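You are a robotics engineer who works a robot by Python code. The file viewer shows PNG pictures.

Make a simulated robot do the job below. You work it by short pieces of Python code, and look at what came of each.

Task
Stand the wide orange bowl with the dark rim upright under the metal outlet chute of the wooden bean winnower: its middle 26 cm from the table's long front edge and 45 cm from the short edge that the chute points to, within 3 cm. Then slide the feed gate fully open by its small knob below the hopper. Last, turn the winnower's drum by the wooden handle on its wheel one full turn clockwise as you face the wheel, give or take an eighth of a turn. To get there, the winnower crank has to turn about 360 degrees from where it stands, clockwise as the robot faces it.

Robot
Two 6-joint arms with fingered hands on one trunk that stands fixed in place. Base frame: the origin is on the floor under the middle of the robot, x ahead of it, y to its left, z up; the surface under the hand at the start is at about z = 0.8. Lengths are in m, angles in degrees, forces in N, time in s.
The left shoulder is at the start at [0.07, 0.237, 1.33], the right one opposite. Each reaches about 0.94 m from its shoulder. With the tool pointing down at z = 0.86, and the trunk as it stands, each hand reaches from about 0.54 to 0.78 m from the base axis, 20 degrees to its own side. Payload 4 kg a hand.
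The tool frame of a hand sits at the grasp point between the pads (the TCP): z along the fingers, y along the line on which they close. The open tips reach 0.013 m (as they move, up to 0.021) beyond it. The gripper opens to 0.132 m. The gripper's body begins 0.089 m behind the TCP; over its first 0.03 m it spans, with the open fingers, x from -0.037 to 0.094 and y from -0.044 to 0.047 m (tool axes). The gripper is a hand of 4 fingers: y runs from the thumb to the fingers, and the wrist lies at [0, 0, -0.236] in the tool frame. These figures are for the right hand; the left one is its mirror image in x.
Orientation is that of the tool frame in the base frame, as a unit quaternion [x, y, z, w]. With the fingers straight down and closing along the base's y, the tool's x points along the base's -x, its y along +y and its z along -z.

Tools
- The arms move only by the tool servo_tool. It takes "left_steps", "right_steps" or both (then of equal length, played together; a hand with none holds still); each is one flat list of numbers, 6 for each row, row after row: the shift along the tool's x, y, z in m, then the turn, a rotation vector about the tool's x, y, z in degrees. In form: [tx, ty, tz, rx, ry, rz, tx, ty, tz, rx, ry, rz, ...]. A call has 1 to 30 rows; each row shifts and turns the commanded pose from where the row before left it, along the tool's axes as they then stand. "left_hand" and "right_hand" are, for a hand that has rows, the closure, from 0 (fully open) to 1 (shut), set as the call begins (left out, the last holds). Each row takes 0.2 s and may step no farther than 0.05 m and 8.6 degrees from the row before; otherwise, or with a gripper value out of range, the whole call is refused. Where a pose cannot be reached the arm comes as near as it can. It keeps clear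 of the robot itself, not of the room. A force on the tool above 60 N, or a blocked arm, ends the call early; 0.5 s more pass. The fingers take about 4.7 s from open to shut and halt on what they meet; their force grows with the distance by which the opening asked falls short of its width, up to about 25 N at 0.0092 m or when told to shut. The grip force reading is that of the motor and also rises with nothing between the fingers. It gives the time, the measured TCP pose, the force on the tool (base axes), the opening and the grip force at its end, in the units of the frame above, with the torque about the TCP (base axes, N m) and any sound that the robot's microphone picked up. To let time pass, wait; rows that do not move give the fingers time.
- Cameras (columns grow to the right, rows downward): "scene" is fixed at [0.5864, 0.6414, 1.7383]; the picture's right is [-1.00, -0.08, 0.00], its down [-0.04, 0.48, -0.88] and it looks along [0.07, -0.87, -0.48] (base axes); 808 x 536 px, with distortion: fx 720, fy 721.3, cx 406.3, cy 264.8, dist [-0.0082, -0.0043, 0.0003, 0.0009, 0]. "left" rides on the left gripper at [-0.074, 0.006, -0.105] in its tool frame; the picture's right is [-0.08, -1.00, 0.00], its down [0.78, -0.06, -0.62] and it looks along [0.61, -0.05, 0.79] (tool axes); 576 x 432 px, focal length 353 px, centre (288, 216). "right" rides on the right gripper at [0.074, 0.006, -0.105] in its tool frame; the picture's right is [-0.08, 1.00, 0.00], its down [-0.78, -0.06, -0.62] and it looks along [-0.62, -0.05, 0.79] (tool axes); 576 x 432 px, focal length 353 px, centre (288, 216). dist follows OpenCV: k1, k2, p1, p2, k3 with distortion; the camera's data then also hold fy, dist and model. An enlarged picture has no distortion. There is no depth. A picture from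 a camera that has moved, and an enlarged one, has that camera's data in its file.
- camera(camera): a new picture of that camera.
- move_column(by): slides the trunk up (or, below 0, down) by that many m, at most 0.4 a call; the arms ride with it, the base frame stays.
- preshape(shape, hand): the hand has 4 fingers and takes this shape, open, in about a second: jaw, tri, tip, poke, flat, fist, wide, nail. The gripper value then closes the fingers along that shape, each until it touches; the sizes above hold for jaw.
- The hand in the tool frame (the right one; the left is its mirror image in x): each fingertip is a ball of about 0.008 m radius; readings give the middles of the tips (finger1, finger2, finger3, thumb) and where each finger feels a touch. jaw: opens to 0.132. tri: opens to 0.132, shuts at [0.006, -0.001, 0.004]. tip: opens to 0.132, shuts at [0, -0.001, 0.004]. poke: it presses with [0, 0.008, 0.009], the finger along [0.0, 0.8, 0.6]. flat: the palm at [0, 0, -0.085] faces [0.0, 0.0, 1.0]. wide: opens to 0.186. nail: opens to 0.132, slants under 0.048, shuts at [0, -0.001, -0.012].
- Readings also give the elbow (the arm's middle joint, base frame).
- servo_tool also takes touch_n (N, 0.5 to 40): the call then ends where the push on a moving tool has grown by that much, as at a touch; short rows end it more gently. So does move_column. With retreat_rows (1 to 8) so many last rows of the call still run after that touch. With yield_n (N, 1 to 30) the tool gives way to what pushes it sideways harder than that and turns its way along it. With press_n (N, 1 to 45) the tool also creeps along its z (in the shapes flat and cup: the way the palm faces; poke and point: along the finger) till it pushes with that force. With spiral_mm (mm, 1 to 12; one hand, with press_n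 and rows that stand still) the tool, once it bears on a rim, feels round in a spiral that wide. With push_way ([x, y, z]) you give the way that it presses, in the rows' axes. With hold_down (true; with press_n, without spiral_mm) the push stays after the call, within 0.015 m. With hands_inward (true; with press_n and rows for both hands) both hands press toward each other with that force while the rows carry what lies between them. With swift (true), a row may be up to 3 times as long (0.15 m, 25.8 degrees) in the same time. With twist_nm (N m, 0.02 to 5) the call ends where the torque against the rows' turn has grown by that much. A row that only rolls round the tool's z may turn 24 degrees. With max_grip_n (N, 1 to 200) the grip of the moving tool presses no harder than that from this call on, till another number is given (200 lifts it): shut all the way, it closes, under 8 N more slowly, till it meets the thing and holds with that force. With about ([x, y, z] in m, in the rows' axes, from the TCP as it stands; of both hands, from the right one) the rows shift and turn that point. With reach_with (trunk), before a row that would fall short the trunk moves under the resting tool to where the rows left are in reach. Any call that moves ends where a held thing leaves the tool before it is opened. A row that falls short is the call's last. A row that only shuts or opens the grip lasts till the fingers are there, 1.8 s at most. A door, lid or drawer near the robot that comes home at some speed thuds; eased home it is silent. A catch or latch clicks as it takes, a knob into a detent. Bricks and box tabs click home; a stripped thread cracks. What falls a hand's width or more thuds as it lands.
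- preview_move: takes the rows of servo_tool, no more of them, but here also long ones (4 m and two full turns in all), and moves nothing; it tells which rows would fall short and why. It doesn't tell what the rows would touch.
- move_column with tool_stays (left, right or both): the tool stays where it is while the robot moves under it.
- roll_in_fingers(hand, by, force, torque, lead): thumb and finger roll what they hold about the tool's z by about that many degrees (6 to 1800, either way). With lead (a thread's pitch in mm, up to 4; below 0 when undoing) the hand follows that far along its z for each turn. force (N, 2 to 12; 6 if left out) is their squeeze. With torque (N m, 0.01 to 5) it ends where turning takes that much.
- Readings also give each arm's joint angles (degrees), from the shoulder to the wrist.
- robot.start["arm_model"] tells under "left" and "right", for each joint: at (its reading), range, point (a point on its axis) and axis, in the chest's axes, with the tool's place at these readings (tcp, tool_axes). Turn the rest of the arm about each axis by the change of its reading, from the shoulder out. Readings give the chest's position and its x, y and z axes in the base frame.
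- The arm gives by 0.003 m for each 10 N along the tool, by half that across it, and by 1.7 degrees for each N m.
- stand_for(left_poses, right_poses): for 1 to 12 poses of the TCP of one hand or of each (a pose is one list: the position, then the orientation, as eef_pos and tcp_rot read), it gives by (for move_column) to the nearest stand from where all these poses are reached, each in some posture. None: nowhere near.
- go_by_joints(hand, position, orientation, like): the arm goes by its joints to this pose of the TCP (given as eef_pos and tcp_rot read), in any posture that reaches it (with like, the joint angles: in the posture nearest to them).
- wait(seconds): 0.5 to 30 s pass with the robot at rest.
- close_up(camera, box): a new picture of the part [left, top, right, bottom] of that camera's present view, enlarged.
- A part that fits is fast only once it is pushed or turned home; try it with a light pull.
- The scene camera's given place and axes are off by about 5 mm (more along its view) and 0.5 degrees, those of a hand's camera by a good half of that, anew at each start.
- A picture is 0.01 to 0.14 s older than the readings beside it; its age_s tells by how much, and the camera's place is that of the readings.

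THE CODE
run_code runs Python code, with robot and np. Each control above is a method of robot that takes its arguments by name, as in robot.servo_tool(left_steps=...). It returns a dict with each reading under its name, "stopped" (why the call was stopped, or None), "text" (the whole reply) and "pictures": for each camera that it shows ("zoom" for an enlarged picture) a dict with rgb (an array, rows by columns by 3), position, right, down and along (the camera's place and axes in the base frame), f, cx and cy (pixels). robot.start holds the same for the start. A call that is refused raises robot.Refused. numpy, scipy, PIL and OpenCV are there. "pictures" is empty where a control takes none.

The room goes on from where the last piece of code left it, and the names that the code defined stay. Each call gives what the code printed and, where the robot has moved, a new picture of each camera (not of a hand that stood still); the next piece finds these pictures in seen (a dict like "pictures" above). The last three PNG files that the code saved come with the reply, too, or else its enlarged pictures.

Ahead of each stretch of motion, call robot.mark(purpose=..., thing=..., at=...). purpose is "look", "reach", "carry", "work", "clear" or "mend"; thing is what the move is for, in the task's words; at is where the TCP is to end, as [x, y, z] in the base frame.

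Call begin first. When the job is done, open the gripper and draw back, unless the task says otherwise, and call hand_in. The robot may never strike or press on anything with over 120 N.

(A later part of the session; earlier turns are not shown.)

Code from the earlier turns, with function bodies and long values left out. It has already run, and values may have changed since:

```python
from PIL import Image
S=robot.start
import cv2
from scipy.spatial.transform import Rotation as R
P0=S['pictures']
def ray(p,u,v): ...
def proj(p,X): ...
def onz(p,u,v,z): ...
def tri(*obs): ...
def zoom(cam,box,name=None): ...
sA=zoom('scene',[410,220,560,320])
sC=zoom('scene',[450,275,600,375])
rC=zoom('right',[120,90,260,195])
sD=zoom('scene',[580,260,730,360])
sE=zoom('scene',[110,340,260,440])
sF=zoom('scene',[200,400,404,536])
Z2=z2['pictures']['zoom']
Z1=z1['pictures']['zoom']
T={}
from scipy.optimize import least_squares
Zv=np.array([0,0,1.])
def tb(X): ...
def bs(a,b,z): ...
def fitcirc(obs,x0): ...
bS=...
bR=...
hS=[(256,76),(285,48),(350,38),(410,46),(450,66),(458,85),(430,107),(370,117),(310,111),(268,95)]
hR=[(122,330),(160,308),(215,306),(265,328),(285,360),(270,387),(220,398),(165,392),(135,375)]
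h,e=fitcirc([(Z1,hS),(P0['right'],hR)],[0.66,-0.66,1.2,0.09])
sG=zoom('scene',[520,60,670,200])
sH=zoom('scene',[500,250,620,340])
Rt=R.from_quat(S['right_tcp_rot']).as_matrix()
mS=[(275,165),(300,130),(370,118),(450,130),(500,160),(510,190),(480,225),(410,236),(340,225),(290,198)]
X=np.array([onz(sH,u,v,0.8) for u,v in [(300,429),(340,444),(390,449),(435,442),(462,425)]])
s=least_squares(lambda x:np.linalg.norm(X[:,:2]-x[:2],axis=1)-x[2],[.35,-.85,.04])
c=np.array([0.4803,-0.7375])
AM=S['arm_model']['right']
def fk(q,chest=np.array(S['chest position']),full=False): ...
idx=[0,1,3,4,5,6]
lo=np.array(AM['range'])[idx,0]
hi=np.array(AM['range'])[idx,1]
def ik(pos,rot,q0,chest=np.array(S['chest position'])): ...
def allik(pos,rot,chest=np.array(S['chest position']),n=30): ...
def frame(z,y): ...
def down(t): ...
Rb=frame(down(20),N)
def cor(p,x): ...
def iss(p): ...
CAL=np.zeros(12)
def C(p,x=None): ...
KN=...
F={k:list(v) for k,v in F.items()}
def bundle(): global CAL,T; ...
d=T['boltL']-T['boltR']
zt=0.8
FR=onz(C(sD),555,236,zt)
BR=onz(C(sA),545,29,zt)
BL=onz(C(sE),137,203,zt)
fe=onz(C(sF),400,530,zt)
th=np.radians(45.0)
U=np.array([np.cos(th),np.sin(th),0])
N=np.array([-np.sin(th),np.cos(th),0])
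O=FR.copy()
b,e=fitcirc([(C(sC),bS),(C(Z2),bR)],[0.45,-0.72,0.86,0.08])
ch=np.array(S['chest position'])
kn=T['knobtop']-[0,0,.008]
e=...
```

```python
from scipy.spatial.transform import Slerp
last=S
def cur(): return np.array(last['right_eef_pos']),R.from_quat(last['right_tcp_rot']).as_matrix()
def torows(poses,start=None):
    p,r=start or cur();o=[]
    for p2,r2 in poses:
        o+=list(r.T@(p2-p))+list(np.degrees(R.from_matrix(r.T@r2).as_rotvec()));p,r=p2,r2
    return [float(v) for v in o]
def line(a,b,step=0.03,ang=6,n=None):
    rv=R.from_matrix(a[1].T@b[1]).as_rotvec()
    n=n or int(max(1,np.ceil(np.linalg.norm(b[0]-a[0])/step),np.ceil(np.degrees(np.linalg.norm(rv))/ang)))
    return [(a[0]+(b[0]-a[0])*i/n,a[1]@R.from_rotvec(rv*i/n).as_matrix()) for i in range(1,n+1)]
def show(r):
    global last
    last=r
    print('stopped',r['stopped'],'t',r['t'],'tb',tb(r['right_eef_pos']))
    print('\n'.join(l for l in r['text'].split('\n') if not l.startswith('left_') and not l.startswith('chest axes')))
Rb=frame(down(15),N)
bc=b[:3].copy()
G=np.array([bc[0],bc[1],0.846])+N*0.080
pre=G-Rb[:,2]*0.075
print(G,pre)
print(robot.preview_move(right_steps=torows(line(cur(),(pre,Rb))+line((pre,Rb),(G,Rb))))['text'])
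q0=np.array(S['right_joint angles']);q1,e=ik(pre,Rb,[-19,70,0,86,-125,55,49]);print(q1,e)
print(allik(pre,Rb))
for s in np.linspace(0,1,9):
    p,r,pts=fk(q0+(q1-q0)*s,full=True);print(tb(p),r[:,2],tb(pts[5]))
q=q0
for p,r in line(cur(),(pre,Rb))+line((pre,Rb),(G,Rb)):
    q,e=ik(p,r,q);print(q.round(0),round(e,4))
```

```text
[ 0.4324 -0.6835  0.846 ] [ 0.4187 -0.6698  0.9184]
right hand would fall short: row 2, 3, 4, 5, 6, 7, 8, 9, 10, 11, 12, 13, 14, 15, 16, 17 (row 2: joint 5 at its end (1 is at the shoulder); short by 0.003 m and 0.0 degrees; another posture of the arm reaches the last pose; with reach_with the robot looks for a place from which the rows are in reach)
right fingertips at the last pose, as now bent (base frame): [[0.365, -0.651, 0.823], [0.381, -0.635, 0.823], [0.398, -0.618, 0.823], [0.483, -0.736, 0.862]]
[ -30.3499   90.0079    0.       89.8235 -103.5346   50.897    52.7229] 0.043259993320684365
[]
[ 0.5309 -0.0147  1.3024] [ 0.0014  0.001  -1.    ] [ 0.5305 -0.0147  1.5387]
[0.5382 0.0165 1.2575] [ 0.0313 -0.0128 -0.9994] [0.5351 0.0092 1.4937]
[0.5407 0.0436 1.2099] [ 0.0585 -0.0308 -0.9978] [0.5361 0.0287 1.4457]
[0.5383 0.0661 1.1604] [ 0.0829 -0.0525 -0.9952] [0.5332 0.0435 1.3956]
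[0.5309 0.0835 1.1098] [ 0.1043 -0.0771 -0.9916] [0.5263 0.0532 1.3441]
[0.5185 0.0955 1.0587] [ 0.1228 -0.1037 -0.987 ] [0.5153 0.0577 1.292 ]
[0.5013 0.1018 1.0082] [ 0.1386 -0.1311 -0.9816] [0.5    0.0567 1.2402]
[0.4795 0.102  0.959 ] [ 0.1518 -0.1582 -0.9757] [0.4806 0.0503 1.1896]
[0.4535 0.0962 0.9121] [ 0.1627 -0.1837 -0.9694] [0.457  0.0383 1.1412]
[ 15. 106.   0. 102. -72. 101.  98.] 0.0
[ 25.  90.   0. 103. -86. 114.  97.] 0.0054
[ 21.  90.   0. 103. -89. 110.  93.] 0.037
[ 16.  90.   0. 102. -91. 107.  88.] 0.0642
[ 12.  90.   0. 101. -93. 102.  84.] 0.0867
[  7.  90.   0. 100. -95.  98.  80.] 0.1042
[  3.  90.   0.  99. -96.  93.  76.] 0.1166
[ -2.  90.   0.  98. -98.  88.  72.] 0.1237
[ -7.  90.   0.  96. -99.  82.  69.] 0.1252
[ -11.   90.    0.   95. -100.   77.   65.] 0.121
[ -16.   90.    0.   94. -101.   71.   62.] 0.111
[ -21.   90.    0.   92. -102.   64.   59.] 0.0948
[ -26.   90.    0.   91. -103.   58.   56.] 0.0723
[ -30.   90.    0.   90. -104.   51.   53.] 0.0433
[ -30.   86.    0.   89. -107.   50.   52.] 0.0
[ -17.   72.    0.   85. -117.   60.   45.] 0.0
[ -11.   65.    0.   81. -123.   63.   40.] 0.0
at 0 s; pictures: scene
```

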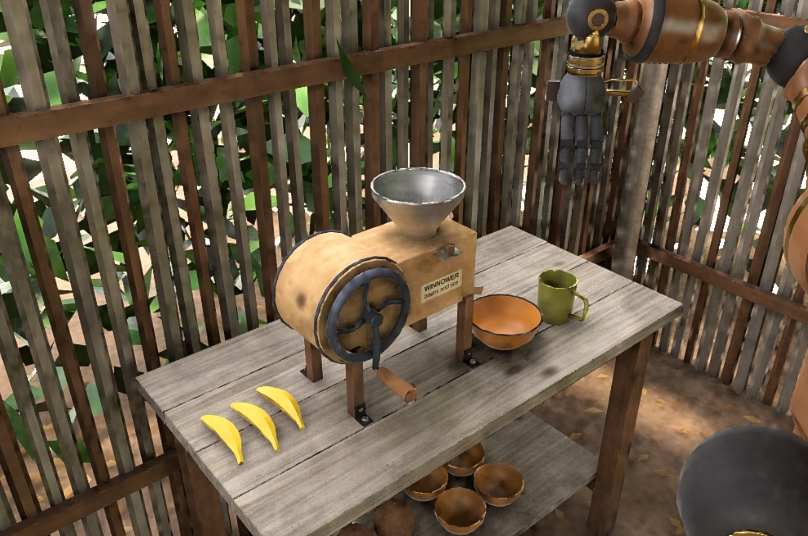

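```python
Rb=frame(down(20),N);Rp=frame(down(27),N)
pre=G-frame(down(22),N)[:,2]*0.07
q1,e=ik(pre,Rp,[-19,70,0,86,-125,55,49]);print(q1,e)
for s in np.linspace(0,1,9):
    p,r,pts=fk(q0+(q1-q0)*s,full=True);print(tb(p),'thumb',tb(p+r@[0,-.085,0]),'box',tb(p+r@[-.06,0,-.11]))
q=q1
G2=G-N*0.073+U*0.001
for p,r in line((pre,Rp),(G,Rb))+line((G,Rb),(G2,Rb)):
    q,e=ik(p,r,q);print(q.round(0),round(e,4))
hub=bs(0.832,0.095,1.0248);Rr=0.113
for nm,y in (('up',Zv),('dn',-Zv)):
  for yaw in (0,20):
    r=R.from_rotvec([0,0,np.radians(yaw)]).as_matrix()@frame(-N,y);q=[15,0,0,67,-98,-46,0]
    print(nm,yaw)
    for a in range(0,360,45):
        p=hub+Rr*(-Zv*np.cos(np.radians(a))+U*np.sin(np.radians(a)))
        q,e=ik(p,r,q);print('  ',a,q.round(0),round(e,4),fk(q,full=True)[2][3])
```

```text
[ -36.7459   90.0103    0.       97.1105 -128.1865   44.1603   76.4225] 0.09450579539265465
[ 0.5309 -0.0147  1.3024] thumb [0.4707 0.0453 1.3023] box [0.5731 0.0277 1.4125]
[0.5351 0.0237 1.2511] thumb [0.4777 0.0861 1.2567] box [0.5817 0.0564 1.3627]
[0.5347 0.0562 1.1983] thumb [0.4813 0.1213 1.2099] box [0.5862 0.0785 1.3103]
[0.5301 0.0824 1.1449] thumb [0.4821 0.1503 1.1626] box [0.5866 0.0933 1.2562]
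[0.5219 0.1014 1.0918] thumb [0.4809 0.172  1.1152] box [0.5829 0.1006 1.2013]
[0.5108 0.1127 1.0396] thumb [0.4781 0.1858 1.0681] box [0.5752 0.0999 1.1463]
[0.4971 0.1159 0.9889] thumb [0.4742 0.1909 1.0216] box [0.5634 0.091  1.0922]
[0.4812 0.1105 0.9401] thumb [0.4694 0.1867 0.9759] box [0.5476 0.074  1.0399]
[0.4635 0.0963 0.8938] thumb [0.4635 0.1726 0.9314] box [0.5276 0.0488 0.9904]
[ -38.   90.    0.   94. -124.   40.   72.] 0.0388
[ -28.   79.    0.   91. -123.   48.   58.] 0.0
[ -17.   67.    0.   85. -126.   56.   47.] 0.0
[  -9.   63.    0.   79. -128.   60.   39.] 0.0
[  -1.   59.    0.   72. -130.   62.   33.] 0.0
[   6.   56.    0.   65. -133.   64.   27.] 0.0
up 0
   0 [ 16.  -0.   0.  66. -98. -46. 102.] 0.0 [ 0.196  -0.236   0.9927]
   45 [  26.   -6.    0.   56. -102.  -49.  100.] 0.0 [ 0.2522 -0.2007  1.0217]
   90 [ 29.  -9.   0.  65. -95. -49.  85.] 0.0 [ 0.2674 -0.1823  1.034 ]
   135 [ 26.  -8.   0.  83. -80. -49.  65.] 0.0 [ 0.2527 -0.1888  1.0236]
   180 [ 19.  -0.   0. 100. -64. -52.  52.] 0.0 [ 0.215  -0.2354  1.0004]
   225 [  8.  11.   0. 107. -57. -53.  58.] 0.0 [ 0.1513 -0.3059  0.986 ]
   270 [  1.  14.   0. 101. -65. -49.  74.] 0.0 [ 0.1091 -0.3239  0.9826]
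   315 [  5.   8.   0.  85. -83. -44.  91.] 0.0 [ 0.1315 -0.2837  0.9782]
up 20
   0 [  7.   8.   0.  76. -97. -24. 106.] 0.0 [ 0.1468 -0.2868  0.9817]
   45 [ 16.   1.   0.  71. -95. -25.  97.] 0.0 [ 0.1993 -0.2436  0.994 ]
   90 [ 20.  -2.   0.  79. -74. -27.  70.] 0.0 [ 0.2198 -0.2258  1.0028]
   135 [ 18.   1.   0.  95. -49. -34.  45.] 0.0 [ 0.2123 -0.2462  0.9994]
   180 [ 12.  14.   0. 109. -34. -41.  41.] 0.0 [ 0.171  -0.3213  0.9948]
   225 [ -0.  29.   0. 113. -35. -41.  59.] 0.0 [ 0.0985 -0.4098  1.0153]
   270 [ -7.  29.   0. 105. -51. -33.  79.] 0.0 [ 0.0607 -0.4122  1.0154]
   315 [ -3.  18.   0.  90. -77. -25.  95.] 0.0 [ 0.0856 -0.3498  0.9883]
dn 0
   0 [ 16.  -0.   0.  66. -98. -46. -78.] 0.0 [ 0.1961 -0.2359  0.9927]
   45 [  26.   -6.    0.   56. -102.  -49.  -80.] 0.0 [ 0.2523 -0.2007  1.0217]
   90 [ 29.  -9.   0.  65. -95. -49. -95.] 0.0 [ 0.2675 -0.1822  1.0341]
   135 [  26.   -8.    0.   83.  -80.  -49. -115.] 0.0 [ 0.2528 -0.1888  1.0236]
   180 [  19.   -0.    0.  100.  -64.  -52. -128.] 0.0 [ 0.2151 -0.2353  1.0005]
   225 [   8.   11.    0.  107.  -57.  -53. -122.] 0.0 [ 0.1514 -0.3058  0.986 ]
   270 [   1.   14.    0.  101.  -65.  -49. -106.] 0.0 [ 0.1092 -0.3238  0.9826]
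   315 [  5.   7.   0.  85. -83. -44. -89.] 0.0 [ 0.1316 -0.2836  0.9782]
dn 20
   0 [  7.   8.   0.  76. -97. -24. -74.] 0.0 [ 0.1468 -0.2867  0.9817]
   45 [ 16.   1.   0.  71. -95. -25. -83.] 0.0 [ 0.1993 -0.2435  0.994 ]
   90 [  20.   -2.    0.   79.  -74.  -27. -110.] 0.0 [ 0.2199 -0.2257  1.0028]
   135 [  18.    1.    0.   95.  -49.  -34. -135.] 0.0 [ 0.2124 -0.246   0.9994]
   180 [  12.   14.    0.  109.  -34.  -41. -139.] 0.0 [ 0.1711 -0.3212  0.9948]
   225 [  -0.   29.    0.  113.  -35.  -41. -121.] 0.0 [ 0.0986 -0.4097  1.0152]
   270 [  -7.   29.    0.  105.  -51.  -33. -101.] 0.0 [ 0.0608 -0.4121  1.0154]
   315 [ -3.  18.   0.  90. -77. -25. -85.] 0.0 [ 0.0857 -0.3498  0.9882]
at 0 s; pictures: none, as the robot has not moved
```

```python
Rb=frame(down(14),N);Rp=frame(down(10),N)
pre=G-frame(down(12),N)[:,2]*0.065
q1,e=ik(pre,Rp,[-19,70,0,86,-125,55,49]);print(q1,e)
for s in np.linspace(0,1,9):
    p,r,pts=fk(q0+(q1-q0)*s,full=True);print(tb(p),'thumb',tb(p+r@[0,-.085,0]),'box',tb(p+r@[-.06,0,-.11]))
q=q1
for p,r in line((pre,Rp),(G,Rb))+line((G,Rb),(G2,Rb)):
    q,e=ik(p,r,q);print(q.round(0),round(e,4))
```

```text
[ -21.1149   81.9492    0.       86.2146 -104.0585   61.0334   44.1673] 8.375784796688262e-13
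[ 0.5309 -0.0147  1.3024] thumb [0.4707 0.0453 1.3023] box [0.5731 0.0277 1.4125]
[0.5357 0.0158 1.2601] thumb [0.4815 0.0812 1.2602] box [0.5792 0.0516 1.372 ]
[0.5364 0.0424 1.2146] thumb [0.4886 0.1127 1.2158] box [0.5816 0.0712 1.3279]
[0.5329 0.0646 1.1665] thumb [0.4918 0.139  1.1695] box [0.5799 0.086  1.2806]
[0.5248 0.082  1.1163] thumb [0.4909 0.1598 1.1216] box [0.574  0.0957 1.2307]
[0.5121 0.094  1.0648] thumb [0.4858 0.1744 1.0726] box [0.5638 0.0997 1.1787]
[0.4947 0.1001 1.0125] thumb [0.4766 0.1825 1.0231] box [0.5492 0.0976 1.1254]
[0.4728 0.1    0.9605] thumb [0.4635 0.1835 0.9734] box [0.5301 0.0893 1.0714]
[0.4467 0.0935 0.9096] thumb [0.4467 0.1772 0.9243] box [0.5067 0.0744 1.0179]
[ -16.   74.    0.   84. -112.   64.   42.] 0.0
[ -12.   69.    0.   82. -118.   65.   40.] 0.0
[ -10.   64.    0.   80. -122.   65.   38.] 0.0
[  -2.   60.    0.   73. -126.   68.   32.] 0.0
[   6.   57.    0.   66. -129.   70.   26.] 0.0
[  14.   54.    0.   58. -133.   71.   20.] 0.0
at 0 s; pictures: none, as the robot has not moved
```

```python
robot.mark(purpose='reach',thing='wide orange bowl',at=G.tolist())
show(robot.go_by_joints(hand='right',position=pre.tolist(),orientation=R.from_matrix(Rp).as_quat().tolist(),like=q1.tolist()))
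```

```text
stopped None t 2.3 tb [0.4465 0.0933 0.9088]
t: 2.3
right_eef_pos: [0.4226, -0.6739, 0.9088]
right_tcp_rot: [-0.382, 0.92, -0.079, 0.034]
right_ft_force: [-0.7, 1.3, -0.2]
right_moment: [-0.05, -0.03, -0.01]
right_opening: 0.1317
right_grip_force: 0.1
right_shape: jaw
right_fingertips: [[0.0232, 0.074, 0.0047], [-0.0007, 0.0746, 0.0041], [-0.0229, 0.0734, 0.0044], [-0.0001, -0.0751, 0.0033]]
right_joint angles: [-21.5, 82.2, 0.0, 86.2, -103.6, 60.7, 44.0]
right_elbow: [0.0833, -0.5913, 1.2745]
trunk travel left (down, up): [-0.813, 0.127]
chest position: [0.0005, 0.0004, 1.3289]
at 2 s; pictures: scene, right
```

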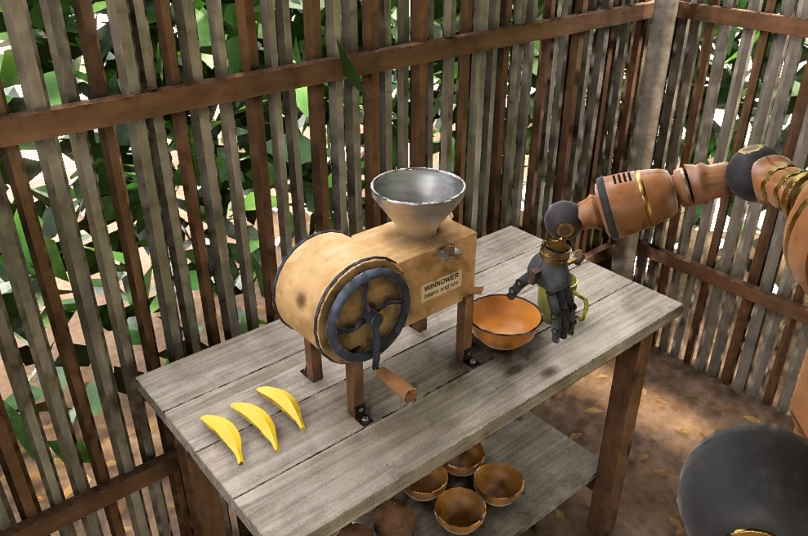

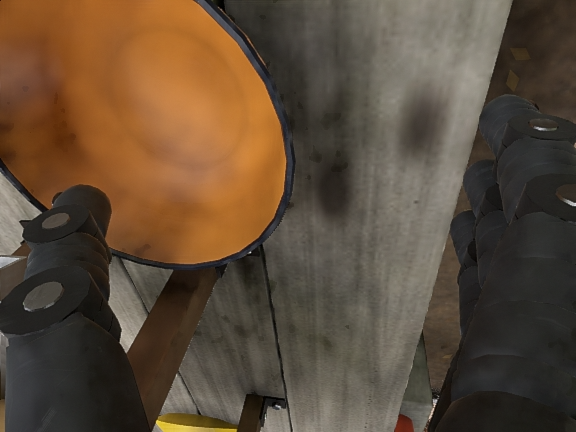

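```python
P1=seen['right']
bR1=[(203,0),(235,30),(265,75),(283,120),(291,165),(283,205),(262,240),(225,261),(180,267),(140,262),(40,207),(5,172)]
b,e=fitcirc([(C(sC),bS),(C(Z2),bR),(C(P1),bR1)],[0.45,-0.72,0.86,0.08]);print('bowl',b,e,tb(b[:3]))
for z in (.795,.8):print('front edge',[tb(onz(C(P1),u,v,z)) for u,v in [(512,0),(490,85),(425,310)]])
print(proj(C(P1),T['boltL']))
```

```text
bowl [ 0.4889 -0.7362  0.8653  0.0841] 0.001736782538437908 [0.4493 0.1842 0.8653]
front edge [array([ 0.4053, -0.0015,  0.795 ]), array([ 0.4458, -0.0021,  0.795 ]), array([0.6469, 0.0006, 0.795 ])]
front edge [array([0.4046, 0.0002, 0.8   ]), array([ 0.4441, -0.0004,  0.8   ]), array([0.6405, 0.0022, 0.8   ])]
[273.1012 402.4423]
at 2 s; pictures: none, as the robot has not moved
```

```python
G=bs(0.449,0.105,0.848)
robot.mark(purpose='reach',thing='wide orange bowl',at=G.tolist())
last=robot.servo_tool(right_steps=torows(line(cur(),(G,Rb),n=6)),right_hand=0.6,max_grip_n=14);print(last['stopped'],tb(last['right_eef_pos']),last['right_ft_force'],last['right_opening'])
if not last['stopped']:
    show(robot.servo_tool(right_steps=[0.]*6*6,right_hand=1.0,max_grip_n=14))
```

```text
None [0.4494 0.105  0.8495] [-0.1, 0.8, -0.3] 0.0561
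stopped None t 7.9 tb [0.4486 0.1059 0.85  ]
t: 7.9
right_eef_pos: [0.433, -0.6814, 0.85]
right_tcp_rot: [-0.377, 0.918, -0.114, 0.045]
right_ft_force: [0.2, 0.3, -0.6]
right_mean force: [-0.02, 0.24, -0.02]
right_moment: [0.03, 0.04, 0.06]
right_opening: 0.0
right_grip_force: 14.0
right_shape: jaw
right_fingertips: [[0.023, 0.0018, 0.0038], [-0.0001, 0.0049, 0.0061], [-0.0241, 0.0022, 0.0043], [-0.0003, -0.0105, 0.0023]]
right_touch: [[0.0219, -0.0034, 0.0039], [-0.0012, -0.0007, 0.0049], [-0.0212, -0.004, 0.0041], [0.0014, -0.0045, 0.0022]]
right_joint angles: [-11.0, 65.4, 0.0, 81.0, -122.2, 64.5, 40.1]
right_elbow: [0.072, -0.5641, 1.1786]
right joints allow a turn about the tool's z of: [130.0, -210.0]
trunk travel left (down, up): [-0.813, 0.127]
chest position: [0.0008, 0.0002, 1.3289]
at 8 s; pictures: scene, right
```

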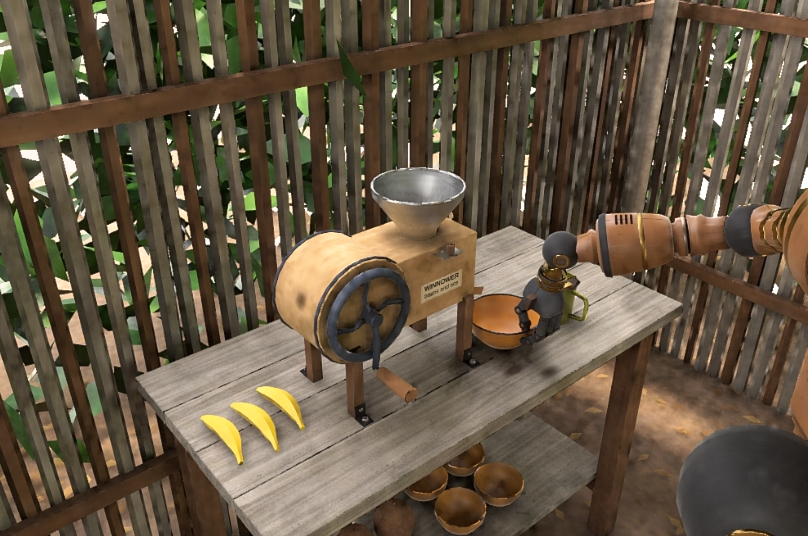

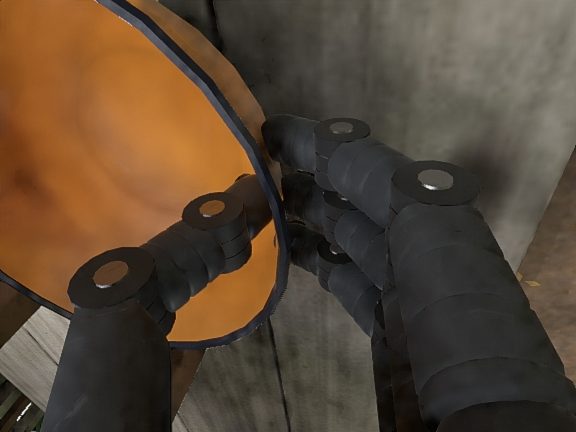

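```python
def overlay(p,curves,name):
    im=p['rgb'].copy()
    for pts,col in curves:
        for X in pts:
            u,v=proj(C(p),X)
            if abs(u)<5000 and abs(v)<5000: cv2.circle(im,(int(round(u)),int(round(v))),2,col,-1)
    Image.fromarray(im).save(name)
def circ(c,r,n=48): return [np.array(c)+r*np.array([np.cos(a),np.sin(a),0]) for a in np.linspace(0,2*np.pi,n,endpoint=False)]
s1=zoom('scene',[450,275,600,375])
overlay(s1,[(circ(bs(.448,.186,.863),.084),(0,255,0))],'a.png')
overlay(seen['right'],[(circ(bs(.448,.186,.863),.084),(0,255,0))],'b.png')
```

```text
at 8 s; pictures: a.png, b.png
```

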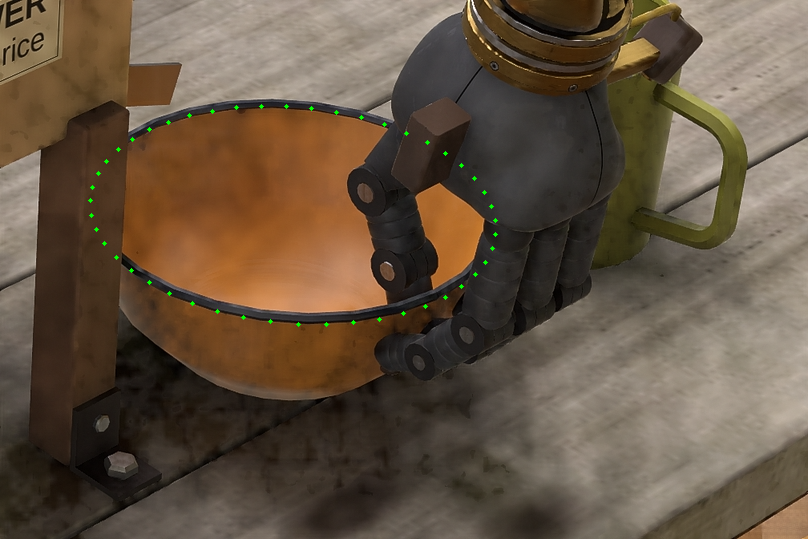

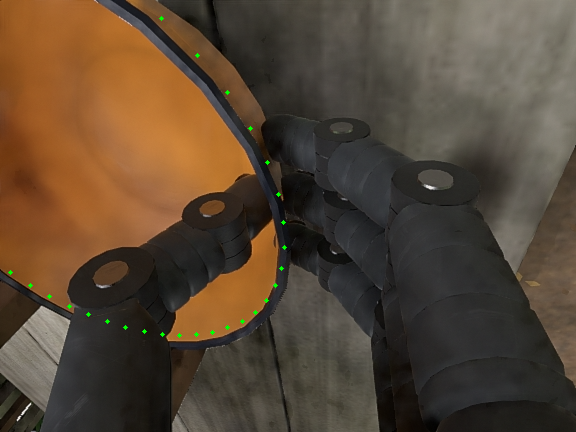

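```python
p,r=cur()
endp=p-N*0.072-Zv*0.001
robot.mark(purpose='carry',thing='wide orange bowl',at=endp.tolist())
way=[(0,.005),(.004,.011),(.014,.014),(.029,.015),(.045,.015),(.059,.014),(.068,.011),(.072,.006),(.072,.002),(.072,-.001)]
show(robot.servo_tool(right_steps=torows([(p-N*a+Zv*h,r) for a,h in way])))
s1=zoom('scene',[430,250,580,350])
overlay(s1,[(circ(bs(.45,.26,.863),.084),(0,255,0))],'a.png')
```

```text
stopped None t 10.3 tb [0.4482 0.1789 0.8498]
t: 10.3
right_eef_pos: [0.4843, -0.7333, 0.8498]
right_tcp_rot: [-0.377, 0.918, -0.114, 0.045]
right_ft_force: [-0.1, -0.2, -0.5]
right_moment: [-0.01, 0.03, 0.0]
right_opening: 0.0
right_grip_force: 13.8
right_shape: jaw
right_fingertips: [[0.023, 0.0018, 0.0038], [-0.0001, 0.0049, 0.0061], [-0.0227, 0.0008, 0.0036], [-0.0003, -0.0105, 0.0023]]
right_touch: [[0.0221, -0.0036, 0.0039], [-0.0002, -0.0014, 0.0054], [-0.0211, -0.0045, 0.0042], [0.0011, -0.0043, 0.0024]]
right_joint angles: [13.2, 54.0, 0.0, 58.9, -133.1, 71.2, 21.6]
right_elbow: [0.1501, -0.5276, 1.1352]
right joints allow a turn about the tool's z of: [150.0, -190.0]
trunk travel left (down, up): [-0.813, 0.127]
chest position: [0.0007, 0.0003, 1.3289]
at 10 s; pictures: scene, right, a.png
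```

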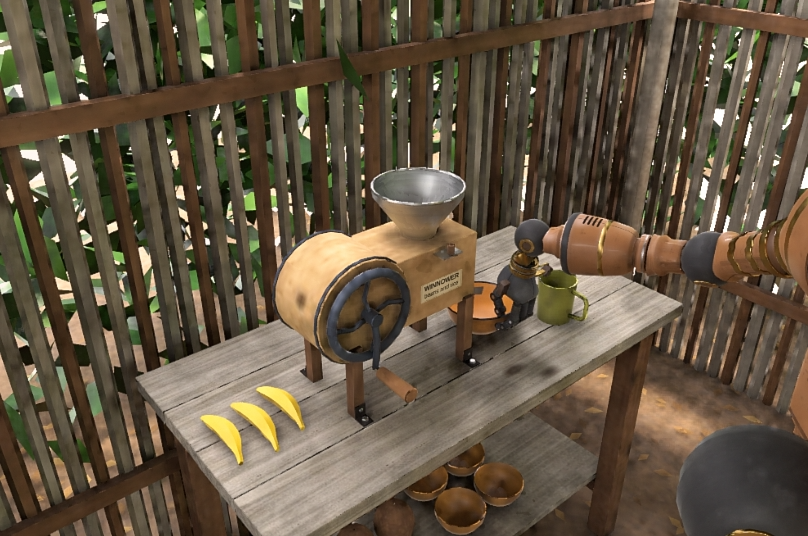

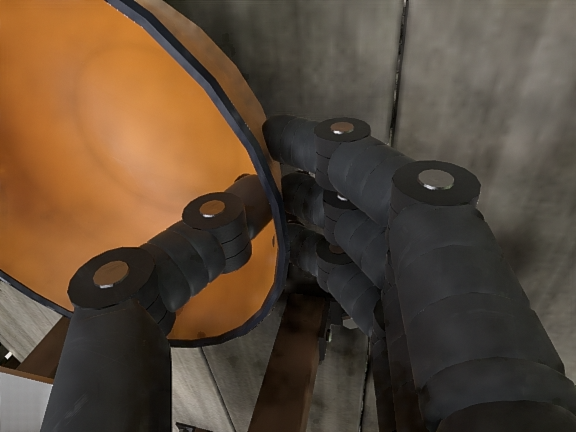

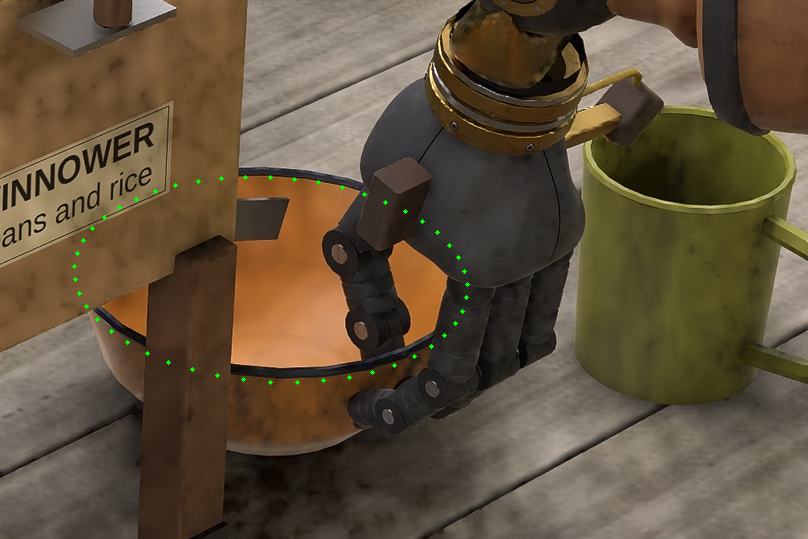

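```python
Rk=R.from_rotvec([0,0,np.radians(8)]).as_matrix()@frame(down(48),-U)
K=T['knobtop'].copy();K[2]=1.103
preK=K-Rk[:,2]*0.03+N*0.045
p,r=cur()
up=p+Zv*0.045+N*0.012
qa,e=ik(up,r,last['right_joint angles']);print(qa,e)
qb,e=ik(preK,Rk,[10,55,0,110,-155,85,-35]);print(qb,e)
for P in (K,K+N*.07): print(ik(P,Rk,qb))
for s in np.linspace(0,1,9):
    pp,rr,pts=fk(qa+(qb-qa)*s,full=True);print(tb(pp),'thumb',tb(pp+rr@[0,-.055,-.03]),'box',tb(pp+rr@[-.06,0,-.11]),'cam',tb(pp+rr@[.094,0,-.11]))
```

```text
[   7.0959   60.8389    0.       68.7584 -126.5025   74.141    28.0025] 9.585490760210517e-13
[   6.4868   66.1405    0.      119.6092 -150.5963   84.3422  -29.3853] 5.216198639118752e-11
(array([  15.2558,   54.8419,    0.    ,  105.3962, -156.2108,   80.6423,
        -44.0786]), np.float64(2.9651268580522063e-12))
(array([   5.0427,   62.9629,    0.    ,  119.4226, -153.9258,   83.8281,
        -30.1458]), np.float64(6.4901212497099574e-12))
[0.4482 0.1669 0.8948] thumb [0.448  0.2129 0.9373] box [0.5087 0.1405 1.0013] cam [0.3547 0.1395 1.0018]
[0.474  0.1695 0.9218] thumb [0.4865 0.2117 0.9664] box [0.5342 0.1241 1.0219] cam [0.3839 0.1554 1.0341]
[0.4997 0.1691 0.9495] thumb [0.5238 0.2047 0.9952] box [0.556  0.1055 1.0417] cam [0.4168 0.1659 1.068 ]
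[0.5251 0.1655 0.9779] thumb [0.5592 0.1921 1.0232] box [0.5743 0.0855 1.0608] cam [0.4526 0.1698 1.1031]
[0.5499 0.1586 1.0068] thumb [0.5922 0.1747 1.0501] box [0.5892 0.0644 1.0794] cam [0.4902 0.1666 1.1383]
[0.5739 0.1484 1.0359] thumb [0.6221 0.1528 1.0756] box [0.601  0.0428 1.0976] cam [0.5286 0.1558 1.1731]
[0.5969 0.1348 1.0651] thumb [0.6485 0.1272 1.0997] box [0.6102 0.0209 1.1157] cam [0.5664 0.1373 1.2066]
[0.6185 0.1177 1.0943] thumb [0.6712 0.0985 1.1222] box [ 0.6169 -0.0012  1.1338] cam [0.6026 0.1113 1.2379]
[0.6386 0.0972 1.1231] thumb [0.69   0.0675 1.1431] box [ 0.6216 -0.0235  1.1521] cam [0.636  0.0785 1.2665]
at 10 s; pictures: none, as the robot has not moved
```

```python
from scipy.special import comb
def bez(ps,s): n=len(ps)-1;return sum(comb(n,i)*s**i*(1-s)**(n-i)*np.array(p) for i,p in enumerate(ps))
qm=(qa+qb)/2+np.array([-22,6,0,12,0,-8,14])
for s in np.linspace(0,1,11):
    q=bez([qa,qm,qb],s);pp,rr,pts=fk(q,full=True);print(q.round(0),tb(pp),'thumb',tb(pp+rr@[0,-.055,-.03]),'box',tb(pp+rr@[-.06,0,-.11]),'cam',tb(pp+rr@[.094,0,-.11]),'fing',tb(pp+rr@[.035,.05,-.0]))
path=line(cur(),(up,r),n=3)+[fk(bez([qa,qm,qb],s)) for s in np.linspace(0,1,17)[1:]]
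rows=np.array(torows(path)).reshape(-1,6);print(np.linalg.norm(rows[:,:3],axis=1),np.linalg.norm(rows[:,3:],axis=1))
print(robot.preview_move(right_steps=torows(path))['text'])
```

```text
[   7.   61.    0.   69. -127.   74.   28.] [0.4482 0.1669 0.8948] thumb [0.448  0.2129 0.9373] box [0.5087 0.1405 1.0013] cam [0.3547 0.1395 1.0018] fing [0.4134 0.1182 0.8828]
[   3.   62.    0.   76. -129.   74.   25.] [0.4601 0.1578 0.9049] thumb [0.4709 0.201  0.949 ] box [0.5234 0.1164 1.0048] cam [0.3719 0.1405 1.0183] fing [0.4169 0.1161 0.894 ]
[  -0.   64.    0.   83. -131.   74.   21.] [0.477  0.1474 0.9162] thumb [0.4981 0.1861 0.9607] box [0.5392 0.0914 1.0094] cam [0.3954 0.1399 1.0354] fing [0.4267 0.1141 0.9072]
[  -2.   65.    0.   89. -134.   74.   17.] [0.4972 0.1366 0.9293] thumb [0.5274 0.1691 0.9734] box [0.5548 0.0668 1.016 ] cam [0.4233 0.1377 1.0537] fing [0.4414 0.1126 0.9228]
[  -4.   66.    0.   95. -136.   74.   12.] [0.5192 0.126  0.9448] thumb [0.5571 0.151  0.988 ] box [0.5692 0.0437 1.025 ] cam [0.4543 0.1337 1.0739] fing [0.4599 0.112  0.9413]
[  -4.   66.    0.  100. -139.   75.    6.] [0.5418 0.1164 0.9636] thumb [0.5859 0.1327 1.005 ] box [0.5823 0.0232 1.0369] cam [0.4869 0.1282 1.0969] fing [0.4809 0.1125 0.9635]
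[  -4.   67.    0.  105. -141.   76.    0.] [0.5643 0.1085 0.9861] thumb [0.6128 0.1154 1.0252] box [0.5936 0.0061 1.052 ] cam [0.52   0.1211 1.1233] fing [0.5037 0.1142 0.99  ]
[  -3.   67.    0.  109. -143.   78.   -6.] [0.586  0.1027 1.013 ] thumb [0.6372 0.0997 1.0489] box [ 0.6033 -0.0071  1.0708] cam [0.5525 0.1125 1.1534] fing [0.5272 0.117  1.0214]
[  -0.   67.    0.  113. -146.   80.  -13.] [0.606  0.099  1.0446] thumb [0.6585 0.0863 1.0763] box [ 0.6113 -0.0162  1.0935] cam [0.5833 0.1026 1.1874] fing [0.5506 0.1205 1.0582]
[   3.   67.    0.  117. -148.   82.  -21.] [0.6238 0.0974 1.0812] thumb [0.6762 0.0755 1.1077] box [ 0.6175 -0.0215  1.1205] cam [0.6114 0.0912 1.2252] fing [0.5726 0.1242 1.1008]
[   6.   66.    0.  120. -151.   84.  -29.] [0.6386 0.0972 1.1231] thumb [0.69   0.0675 1.1431] box [ 0.6216 -0.0235  1.1521] cam [0.636  0.0785 1.2665] fing [0.5923 0.1274 1.1491]
[0.0155 0.0155 0.0155 0.0107 0.0127 0.0145 0.0159 0.017  0.018  0.0188
 0.0196 0.0203 0.0211 0.022  0.023  0.0241 0.0254 0.0267 0.0282] [0.     0.     0.     6.8292 6.8146 6.7895 6.7536 6.7075 6.6521 6.5886
 6.5186 6.4435 6.3646 6.2828 6.1987 6.1124 6.0234 5.9305 5.8319]
every row is in reach
right fingertips at the last pose, as now bent (base frame): [[0.573, -0.551, 1.136], [0.56, -0.545, 1.117], [0.549, -0.532, 1.101], [0.568, -0.531, 1.119]]
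at 10 s; pictures: scene
```

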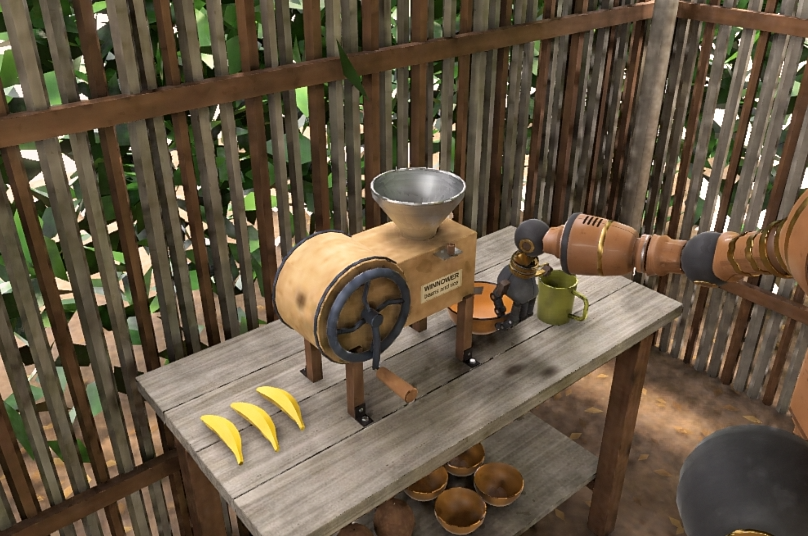

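```python
p,r=cur()
robot.mark(purpose='clear',thing='wide orange bowl',at=up.tolist())
last=robot.servo_tool(right_steps=torows([(p-Zv*.002,r)]*4),right_hand=0.78)
print(last['stopped'],tb(last['right_eef_pos']),last['right_ft_force'],last['right_opening'],last.get('right_touch'))
if not last['stopped'] and last['right_opening']>0.02:
    qm=(qa+qb)/2+np.array([-25,6,0,13,0,-9,15])
    path=line(cur(),(up,r),n=3)+[fk(bez([qa,qm,qb],s)) for s in np.linspace(0,1,16)[1:]]
    path[0]=(path[0][0]-N*.001,r)
    robot.mark(purpose='reach',thing='feed gate knob',at=K.tolist())
    show(robot.servo_tool(right_steps=torows(path)))
    if not last['stopped']: show(robot.preshape(shape='tip',hand='right'))
s1=zoom('scene',[430,250,580,350])
overlay(s1,[(circ(bs(.45,.26,.863),.084),(0,255,0))],'a.png')
s2=zoom('scene',[400,150,640,310]);Image.fromarray(s2['rgb']).save('b.png')
```

```text
None [0.4486 0.1783 0.8471] [0.1, 0.3, -1.2] 0.0278 None
stopped None t 15.6 tb [0.6372 0.0962 1.12  ]
t: 15.6
right_eef_pos: [0.5595, -0.5411, 1.12]
right_tcp_rot: [0.868, -0.287, 0.385, 0.128]
right_ft_force: [0.2, 0.8, 0.5]
right_moment: [-0.03, -0.03, 0.01]
right_opening: 0.0278
right_grip_force: 0.0
right_shape: jaw
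right_fingertips: [[0.023, 0.0211, 0.0055], [0.0004, 0.0229, 0.0053], [-0.0227, 0.021, 0.006], [0.0003, -0.0246, 0.0034]]
right_joint angles: [4.8, 68.1, 0.0, 119.9, -149.8, 82.6, -27.9]
right_elbow: [0.1093, -0.5662, 1.1971]
right joints allow a turn about the tool's z of: [200.0, -140.0]
trunk travel left (down, up): [-0.813, 0.127]
chest position: [0.0007, 0.0007, 1.3289]
stopped None t 16.5 tb [0.6365 0.0975 1.1192]
t: 16.5
right_eef_pos: [0.5599, -0.5426, 1.1192]
right_tcp_rot: [0.867, -0.288, 0.387, 0.128]
right_ft_force: [-1.1, 0.1, 0.4]
right_moment: [0.02, -0.03, -0.03]
right_opening: 0.1313
right_grip_force: 0.0
right_shape: tip
right_fingertips: [[0.0232, 0.0986, -0.0093], [0.0007, 0.0719, 0.0062], [-0.0233, 0.0993, -0.0091], [-0.0003, -0.0737, 0.0054]]
right_joint angles: [4.7, 68.2, 0.0, 119.9, -149.8, 82.5, -27.7]
right_elbow: [0.1119, -0.5672, 1.2021]
trunk travel left (down, up): [-0.813, 0.127]
chest position: [0.0005, 0.0004, 1.3289]
at 16 s; pictures: scene, right, a.png, b.png
```

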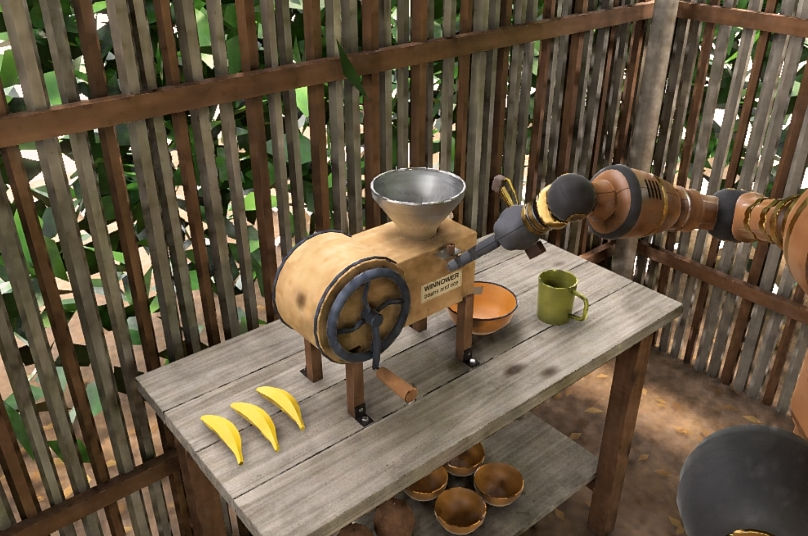

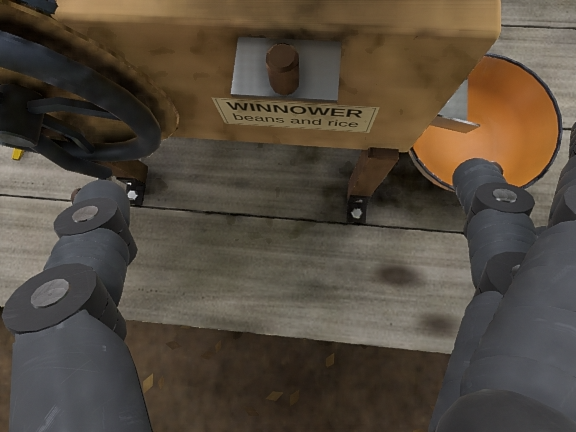

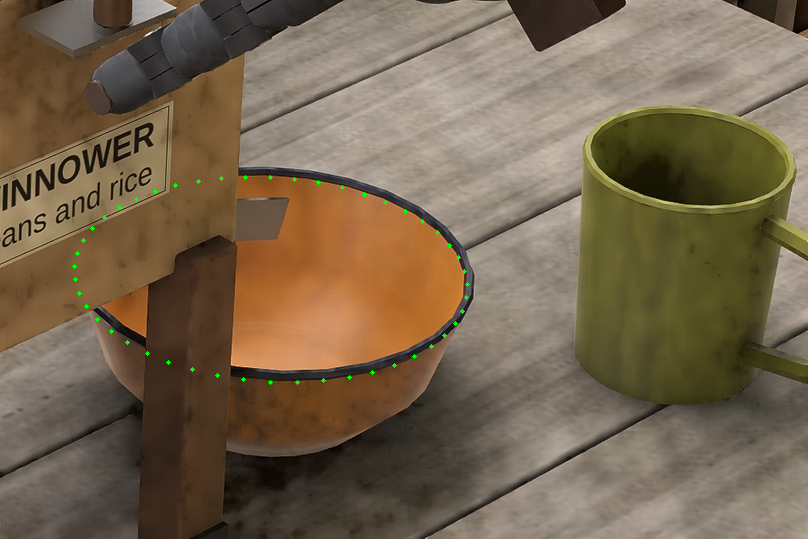

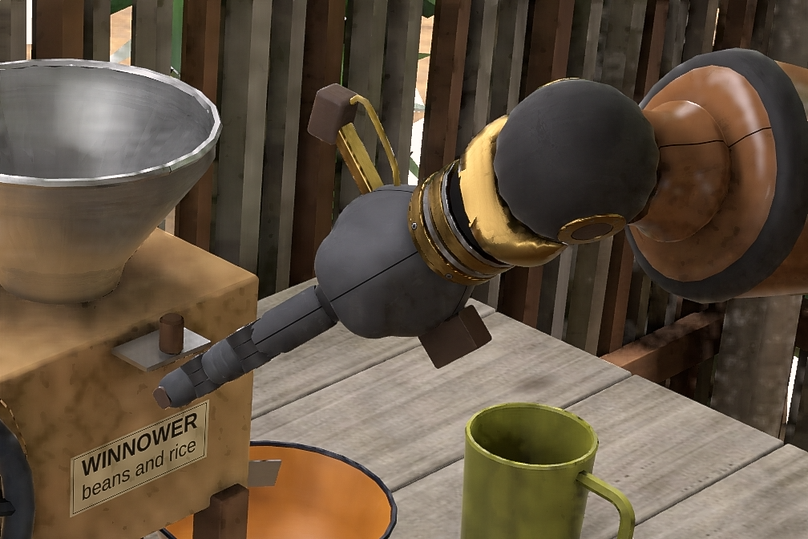

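```python
P2=seen['right']
rE=zoom('right',[200,10,390,152])
for k in ['gFR','gFL','gBL','knobtop','labTR','labBR','labTL','labBL']: print(k,proj(C(rE),T[k]))
for k in ['boltR','boltL','hub']:print(k,proj(C(P2),T[k]))
p,r=cur();print(proj(C(s2),p+r@last['right_fingertips'][3]),rE['f'])
```

```text
gFR [442.7621 239.8335]
gFL [118.9192 221.1877]
gBL [142.2573  48.5252]
knobtop [277.7197  97.9493]
labTR [567.3153 268.5335]
labBR [530.9004 350.6956]
labTL [ 54.6989 239.3267]
labBL [ 96.4421 321.7009]
boltR [362.0015 207.7291]
boltL [137.1699 189.3621]
hub [ 20.2916 129.9067]
[172.5206 395.7417] 1070.4
at 16 s; pictures: 036_zoom.png
```

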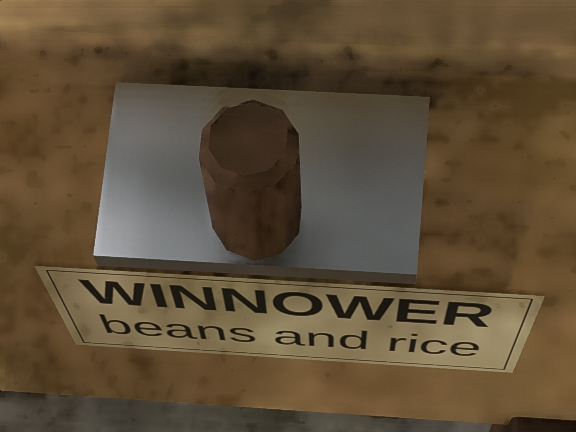

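```python
for k,uv in dict(gFR=(417,275),gFL=(94,256),gBL=(117,83),knobtop=(247,138),labTR=(545,296),labBR=(513,373),labTL=(35,266),labBL=(77,344)).items(): F[k].append((rE,*uv))
rF=zoom('right',[0,90,180,225]);rG=zoom('right',[330,30,576,230])
print(P2['position'],rE['position'],P2['along'],rE['along'],P2['age_s'])
p,r=cur();print(r.T@(P2['position']-p),r.T@P2['along'],r.T@P2['right'])
print(Rt.T@(P0['right']['position']-S['right_eef_pos']),Rt.T@P0['right']['along'],Rt.T@P0['right']['right'])
for f in last['right_fingertips']:print(proj(P2,p+r@f),proj(C(P2),p+r@f))
```

```text
[ 0.5328 -0.5295  1.2444] [ 0.5328 -0.5295  1.2444] [ 0.1691 -0.0656 -0.9834] [ 0.1691 -0.0656 -0.9834] 0.109
[ 0.0734  0.0056 -0.1056] [-0.6151 -0.0476  0.787 ] [-0.076   0.9971  0.001 ]
[ 0.0757  0.004  -0.1055] [-0.6127 -0.0486  0.7888] [-0.0778  0.997   0.0011]
[621.706  127.9085] [629.7158 125.7086]
[483.5207 172.8341] [487.0143 171.9763]
[559.92   245.1349] [564.8816 245.688 ]
[ 98.2689 200.6241] [ 94.2918 200.4697]
at 16 s; pictures: 037_zoom.png, 038_zoom.png
```

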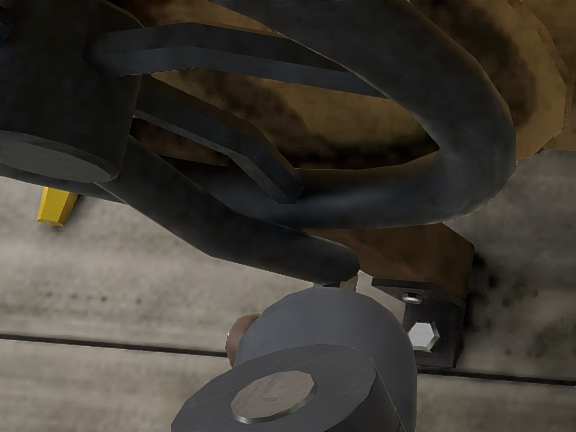

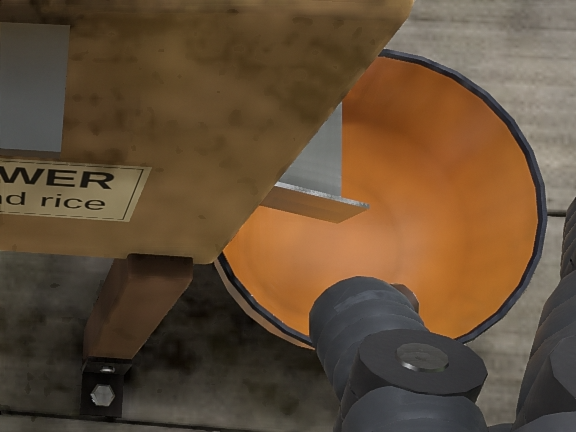

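```python
F['boltL']+= [(rF,423,336)];F['boltLu']+=[(rF,412,298)];F['boltR']+=[(rG,102,395)];F['boltRu']+=[(rG,107,369)];F['chute']+=[(rG,369,206)];F['hub']+=[(rF,50,161)]
KN.append((s2,174,390,p+r@last['right_fingertips'][3]))
VIEWS=[P0['right']['position'],P2['position']]
def vid(p):
    for i,v in enumerate(VIEWS):
        if np.linalg.norm(v-p['position'])<1e-4:return i
def C(p,x=None):
    x=CAL if x is None else x
    if iss(p):return cor(p,x[:6])
    i=vid(p)
    return cor(p,x[6:12]+(0 if i is None else x[12+6*i:18+6*i]))
def bundle():
    global CAL,T
    ks=list(F);n=12+6*len(VIEWS)
    x0=np.r_[np.zeros(n),np.concatenate([tri(*F[k])[0] for k in ks])]
    sg=np.r_[.004,.004,.007,[np.radians(.4)]*3,.0025,.0025,.004,[np.radians(.25)]*3,([.001]*3+[np.radians(.15)]*3)*len(VIEWS)]
    def res(x):
        r=list(x[:n]/sg)
        for p,u,v,X in KN: r+=list((proj(C(p,x),X)-[u,v])/p['f']/0.002)
        for i,k in enumerate(ks):
            for p,u,v in F[k]: r+=list((proj(C(p,x),x[n+3*i:n+3+3*i])-[u,v])/p['f']/(0.0006 if iss(p) else 0.002))
        return r
    s=least_squares(res,x0);CAL=s.x[:n];T={k:s.x[n+3*i:n+3+3*i] for i,k in enumerate(ks)}
    print('cost',s.cost,'cal',CAL.reshape(-1,6))
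bundle()
for k in T: print(k,T[k],tb(T[k]))
bS2=[(240,171),(320,177),(390,199),(445,235),(470,280),(455,320),(410,352),(340,373),(270,375),(235,371),(140,345),(100,315)]
bR2=[(385,53),(440,68),(490,100),(525,148),(541,200),(535,255),(505,305),(470,337),(300,335),(255,305),(222,262)]
b,e=fitcirc([(C(s1),bS2),(C(rG),bR2)],[0.53,-0.79,0.86,0.08]);print('bowl',b,e,tb(b[:3]))
for zt in (.795,.8):print('corner',tb(onz(C(sD),555,236,zt)),'edge',[tb(onz(C(P2),u,v,zt)) for u,v in [(130,321),(440,353)]])
```

```text
cost 6.251895576597222 cal [[-0.0017  0.     -0.0016 -0.0017 -0.0044 -0.0056]
 [ 0.0014 -0.0016  0.0008 -0.0005  0.0036  0.0012]
 [ 0.0002  0.0002  0.0002 -0.0005  0.001  -0.0004]
 [ 0.     -0.0004 -0.0002  0.0003  0.0003  0.0009]]
boltR [ 0.5551 -0.6309  0.8054] [0.5706 0.1565 0.8054]
boltL [ 0.7615 -0.4246  0.8051] [0.8625 0.1566 0.8051]
boltRu [ 0.5639 -0.6397  0.8176] [0.5706 0.169  0.8176]
boltLu [ 0.7697 -0.4331  0.8181] [0.8622 0.1684 0.8181]
labTR [ 0.5863 -0.6375  1.0289] [0.588  0.1833 1.0289]
labBR [ 0.5864 -0.6378  0.9876] [0.5879 0.1836 0.9876]
labTL [ 0.6648 -0.5592  1.0286] [0.6988 0.1834 1.0286]
labBL [ 0.6649 -0.5594  0.988 ] [0.6988 0.1836 0.988 ]
gFR [ 0.5868 -0.5953  1.0897] [0.6182 0.1538 1.0897]
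gFL [ 0.6223 -0.5595  1.0902] [0.6687 0.1536 1.0902]
gBL [ 0.6438 -0.5811  1.0899] [0.6686 0.184  1.0899]
knobtop [ 0.6102 -0.5827  1.1106] [0.6437 0.1614 1.1106]
hend [ 0.6667 -0.3693  0.914 ] [0.8345 0.0505 0.914 ]
hbase [ 0.7302 -0.4325  0.9115] [0.8347 0.1401 0.9115]
hub [ 0.7333 -0.4379  1.0242] [0.8331 0.146  1.0242]
chute [ 0.5374 -0.7454  0.9255] [0.4772 0.225  0.9255]
ban1 [ 0.8766 -0.3886  0.8015] [0.9693 0.2126 0.8015]
bowl [ 0.541  -0.7919  0.8618  0.0842] 0.0006287357333308239 [0.4468 0.2604 0.8618]
corner [-0.0075  0.0013  0.795 ] edge [array([ 0.8433, -0.0029,  0.795 ]), array([ 0.4623, -0.0022,  0.795 ])]
corner [ 0.0005 -0.0025  0.8   ] edge [array([ 0.8409, -0.002 ,  0.8   ]), array([ 0.4641, -0.0013,  0.8   ])]
at 16 s; pictures: none, as the robot has not moved
```

```python
Kp=T['knobtop'].copy();Kp[2]=1.103
K=Kp-Rk@np.array([0,-0.001,0.005])
robot.mark(purpose='reach',thing='feed gate knob',at=K.tolist())
p,r=cur();n=12
rv=R.from_matrix(r.T@Rk).as_rotvec()
path=[(bez([p,K+Zv*.017+N*.012,K],s),r@R.from_rotvec(rv*s).as_matrix()) for s in np.arange(1,n+1)/n]
show(robot.servo_tool(right_steps=torows(path),right_hand=0.74,max_grip_n=15))
s2=zoom('scene',[400,190,535,280]);Image.fromarray(s2['rgb']).save('b.png')
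p,r=cur();print([tb(p+r@f) for f in last['right_fingertips']])
```

```text
stopped None t 19.4 tb [0.6449 0.1568 1.1099]
t: 19.4
right_eef_pos: [0.6078, -0.5786, 1.1099]
right_tcp_rot: [0.866, -0.291, 0.386, 0.13]
right_ft_force: [0.3, -0.2, -0.2]
right_moment: [-0.01, 0.02, 0.02]
right_opening: 0.0327
right_grip_force: 0.1
right_shape: tip
right_fingertips: [[0.0235, 0.1001, -0.0093], [-0.0004, 0.024, 0.0054], [-0.0239, 0.1004, -0.0097], [-0.0005, -0.0268, 0.0045]]
right_joint angles: [15.1, 55.5, 0.0, 107.3, -155.9, 82.2, -43.0]
right_elbow: [0.1516, -0.5321, 1.141]
right joints allow a turn about the tool's z of: [210.0, -130.0]
trunk travel left (down, up): [-0.813, 0.127]
chest position: [0.0006, 0.0004, 1.3289]
[array([0.5469, 0.1792, 1.1336]), array([0.6216, 0.1638, 1.106 ]), array([0.5422, 0.1476, 1.0987]), array([0.6718, 0.1562, 1.1065])]
at 19 s; pictures: scene, right, b.png
```

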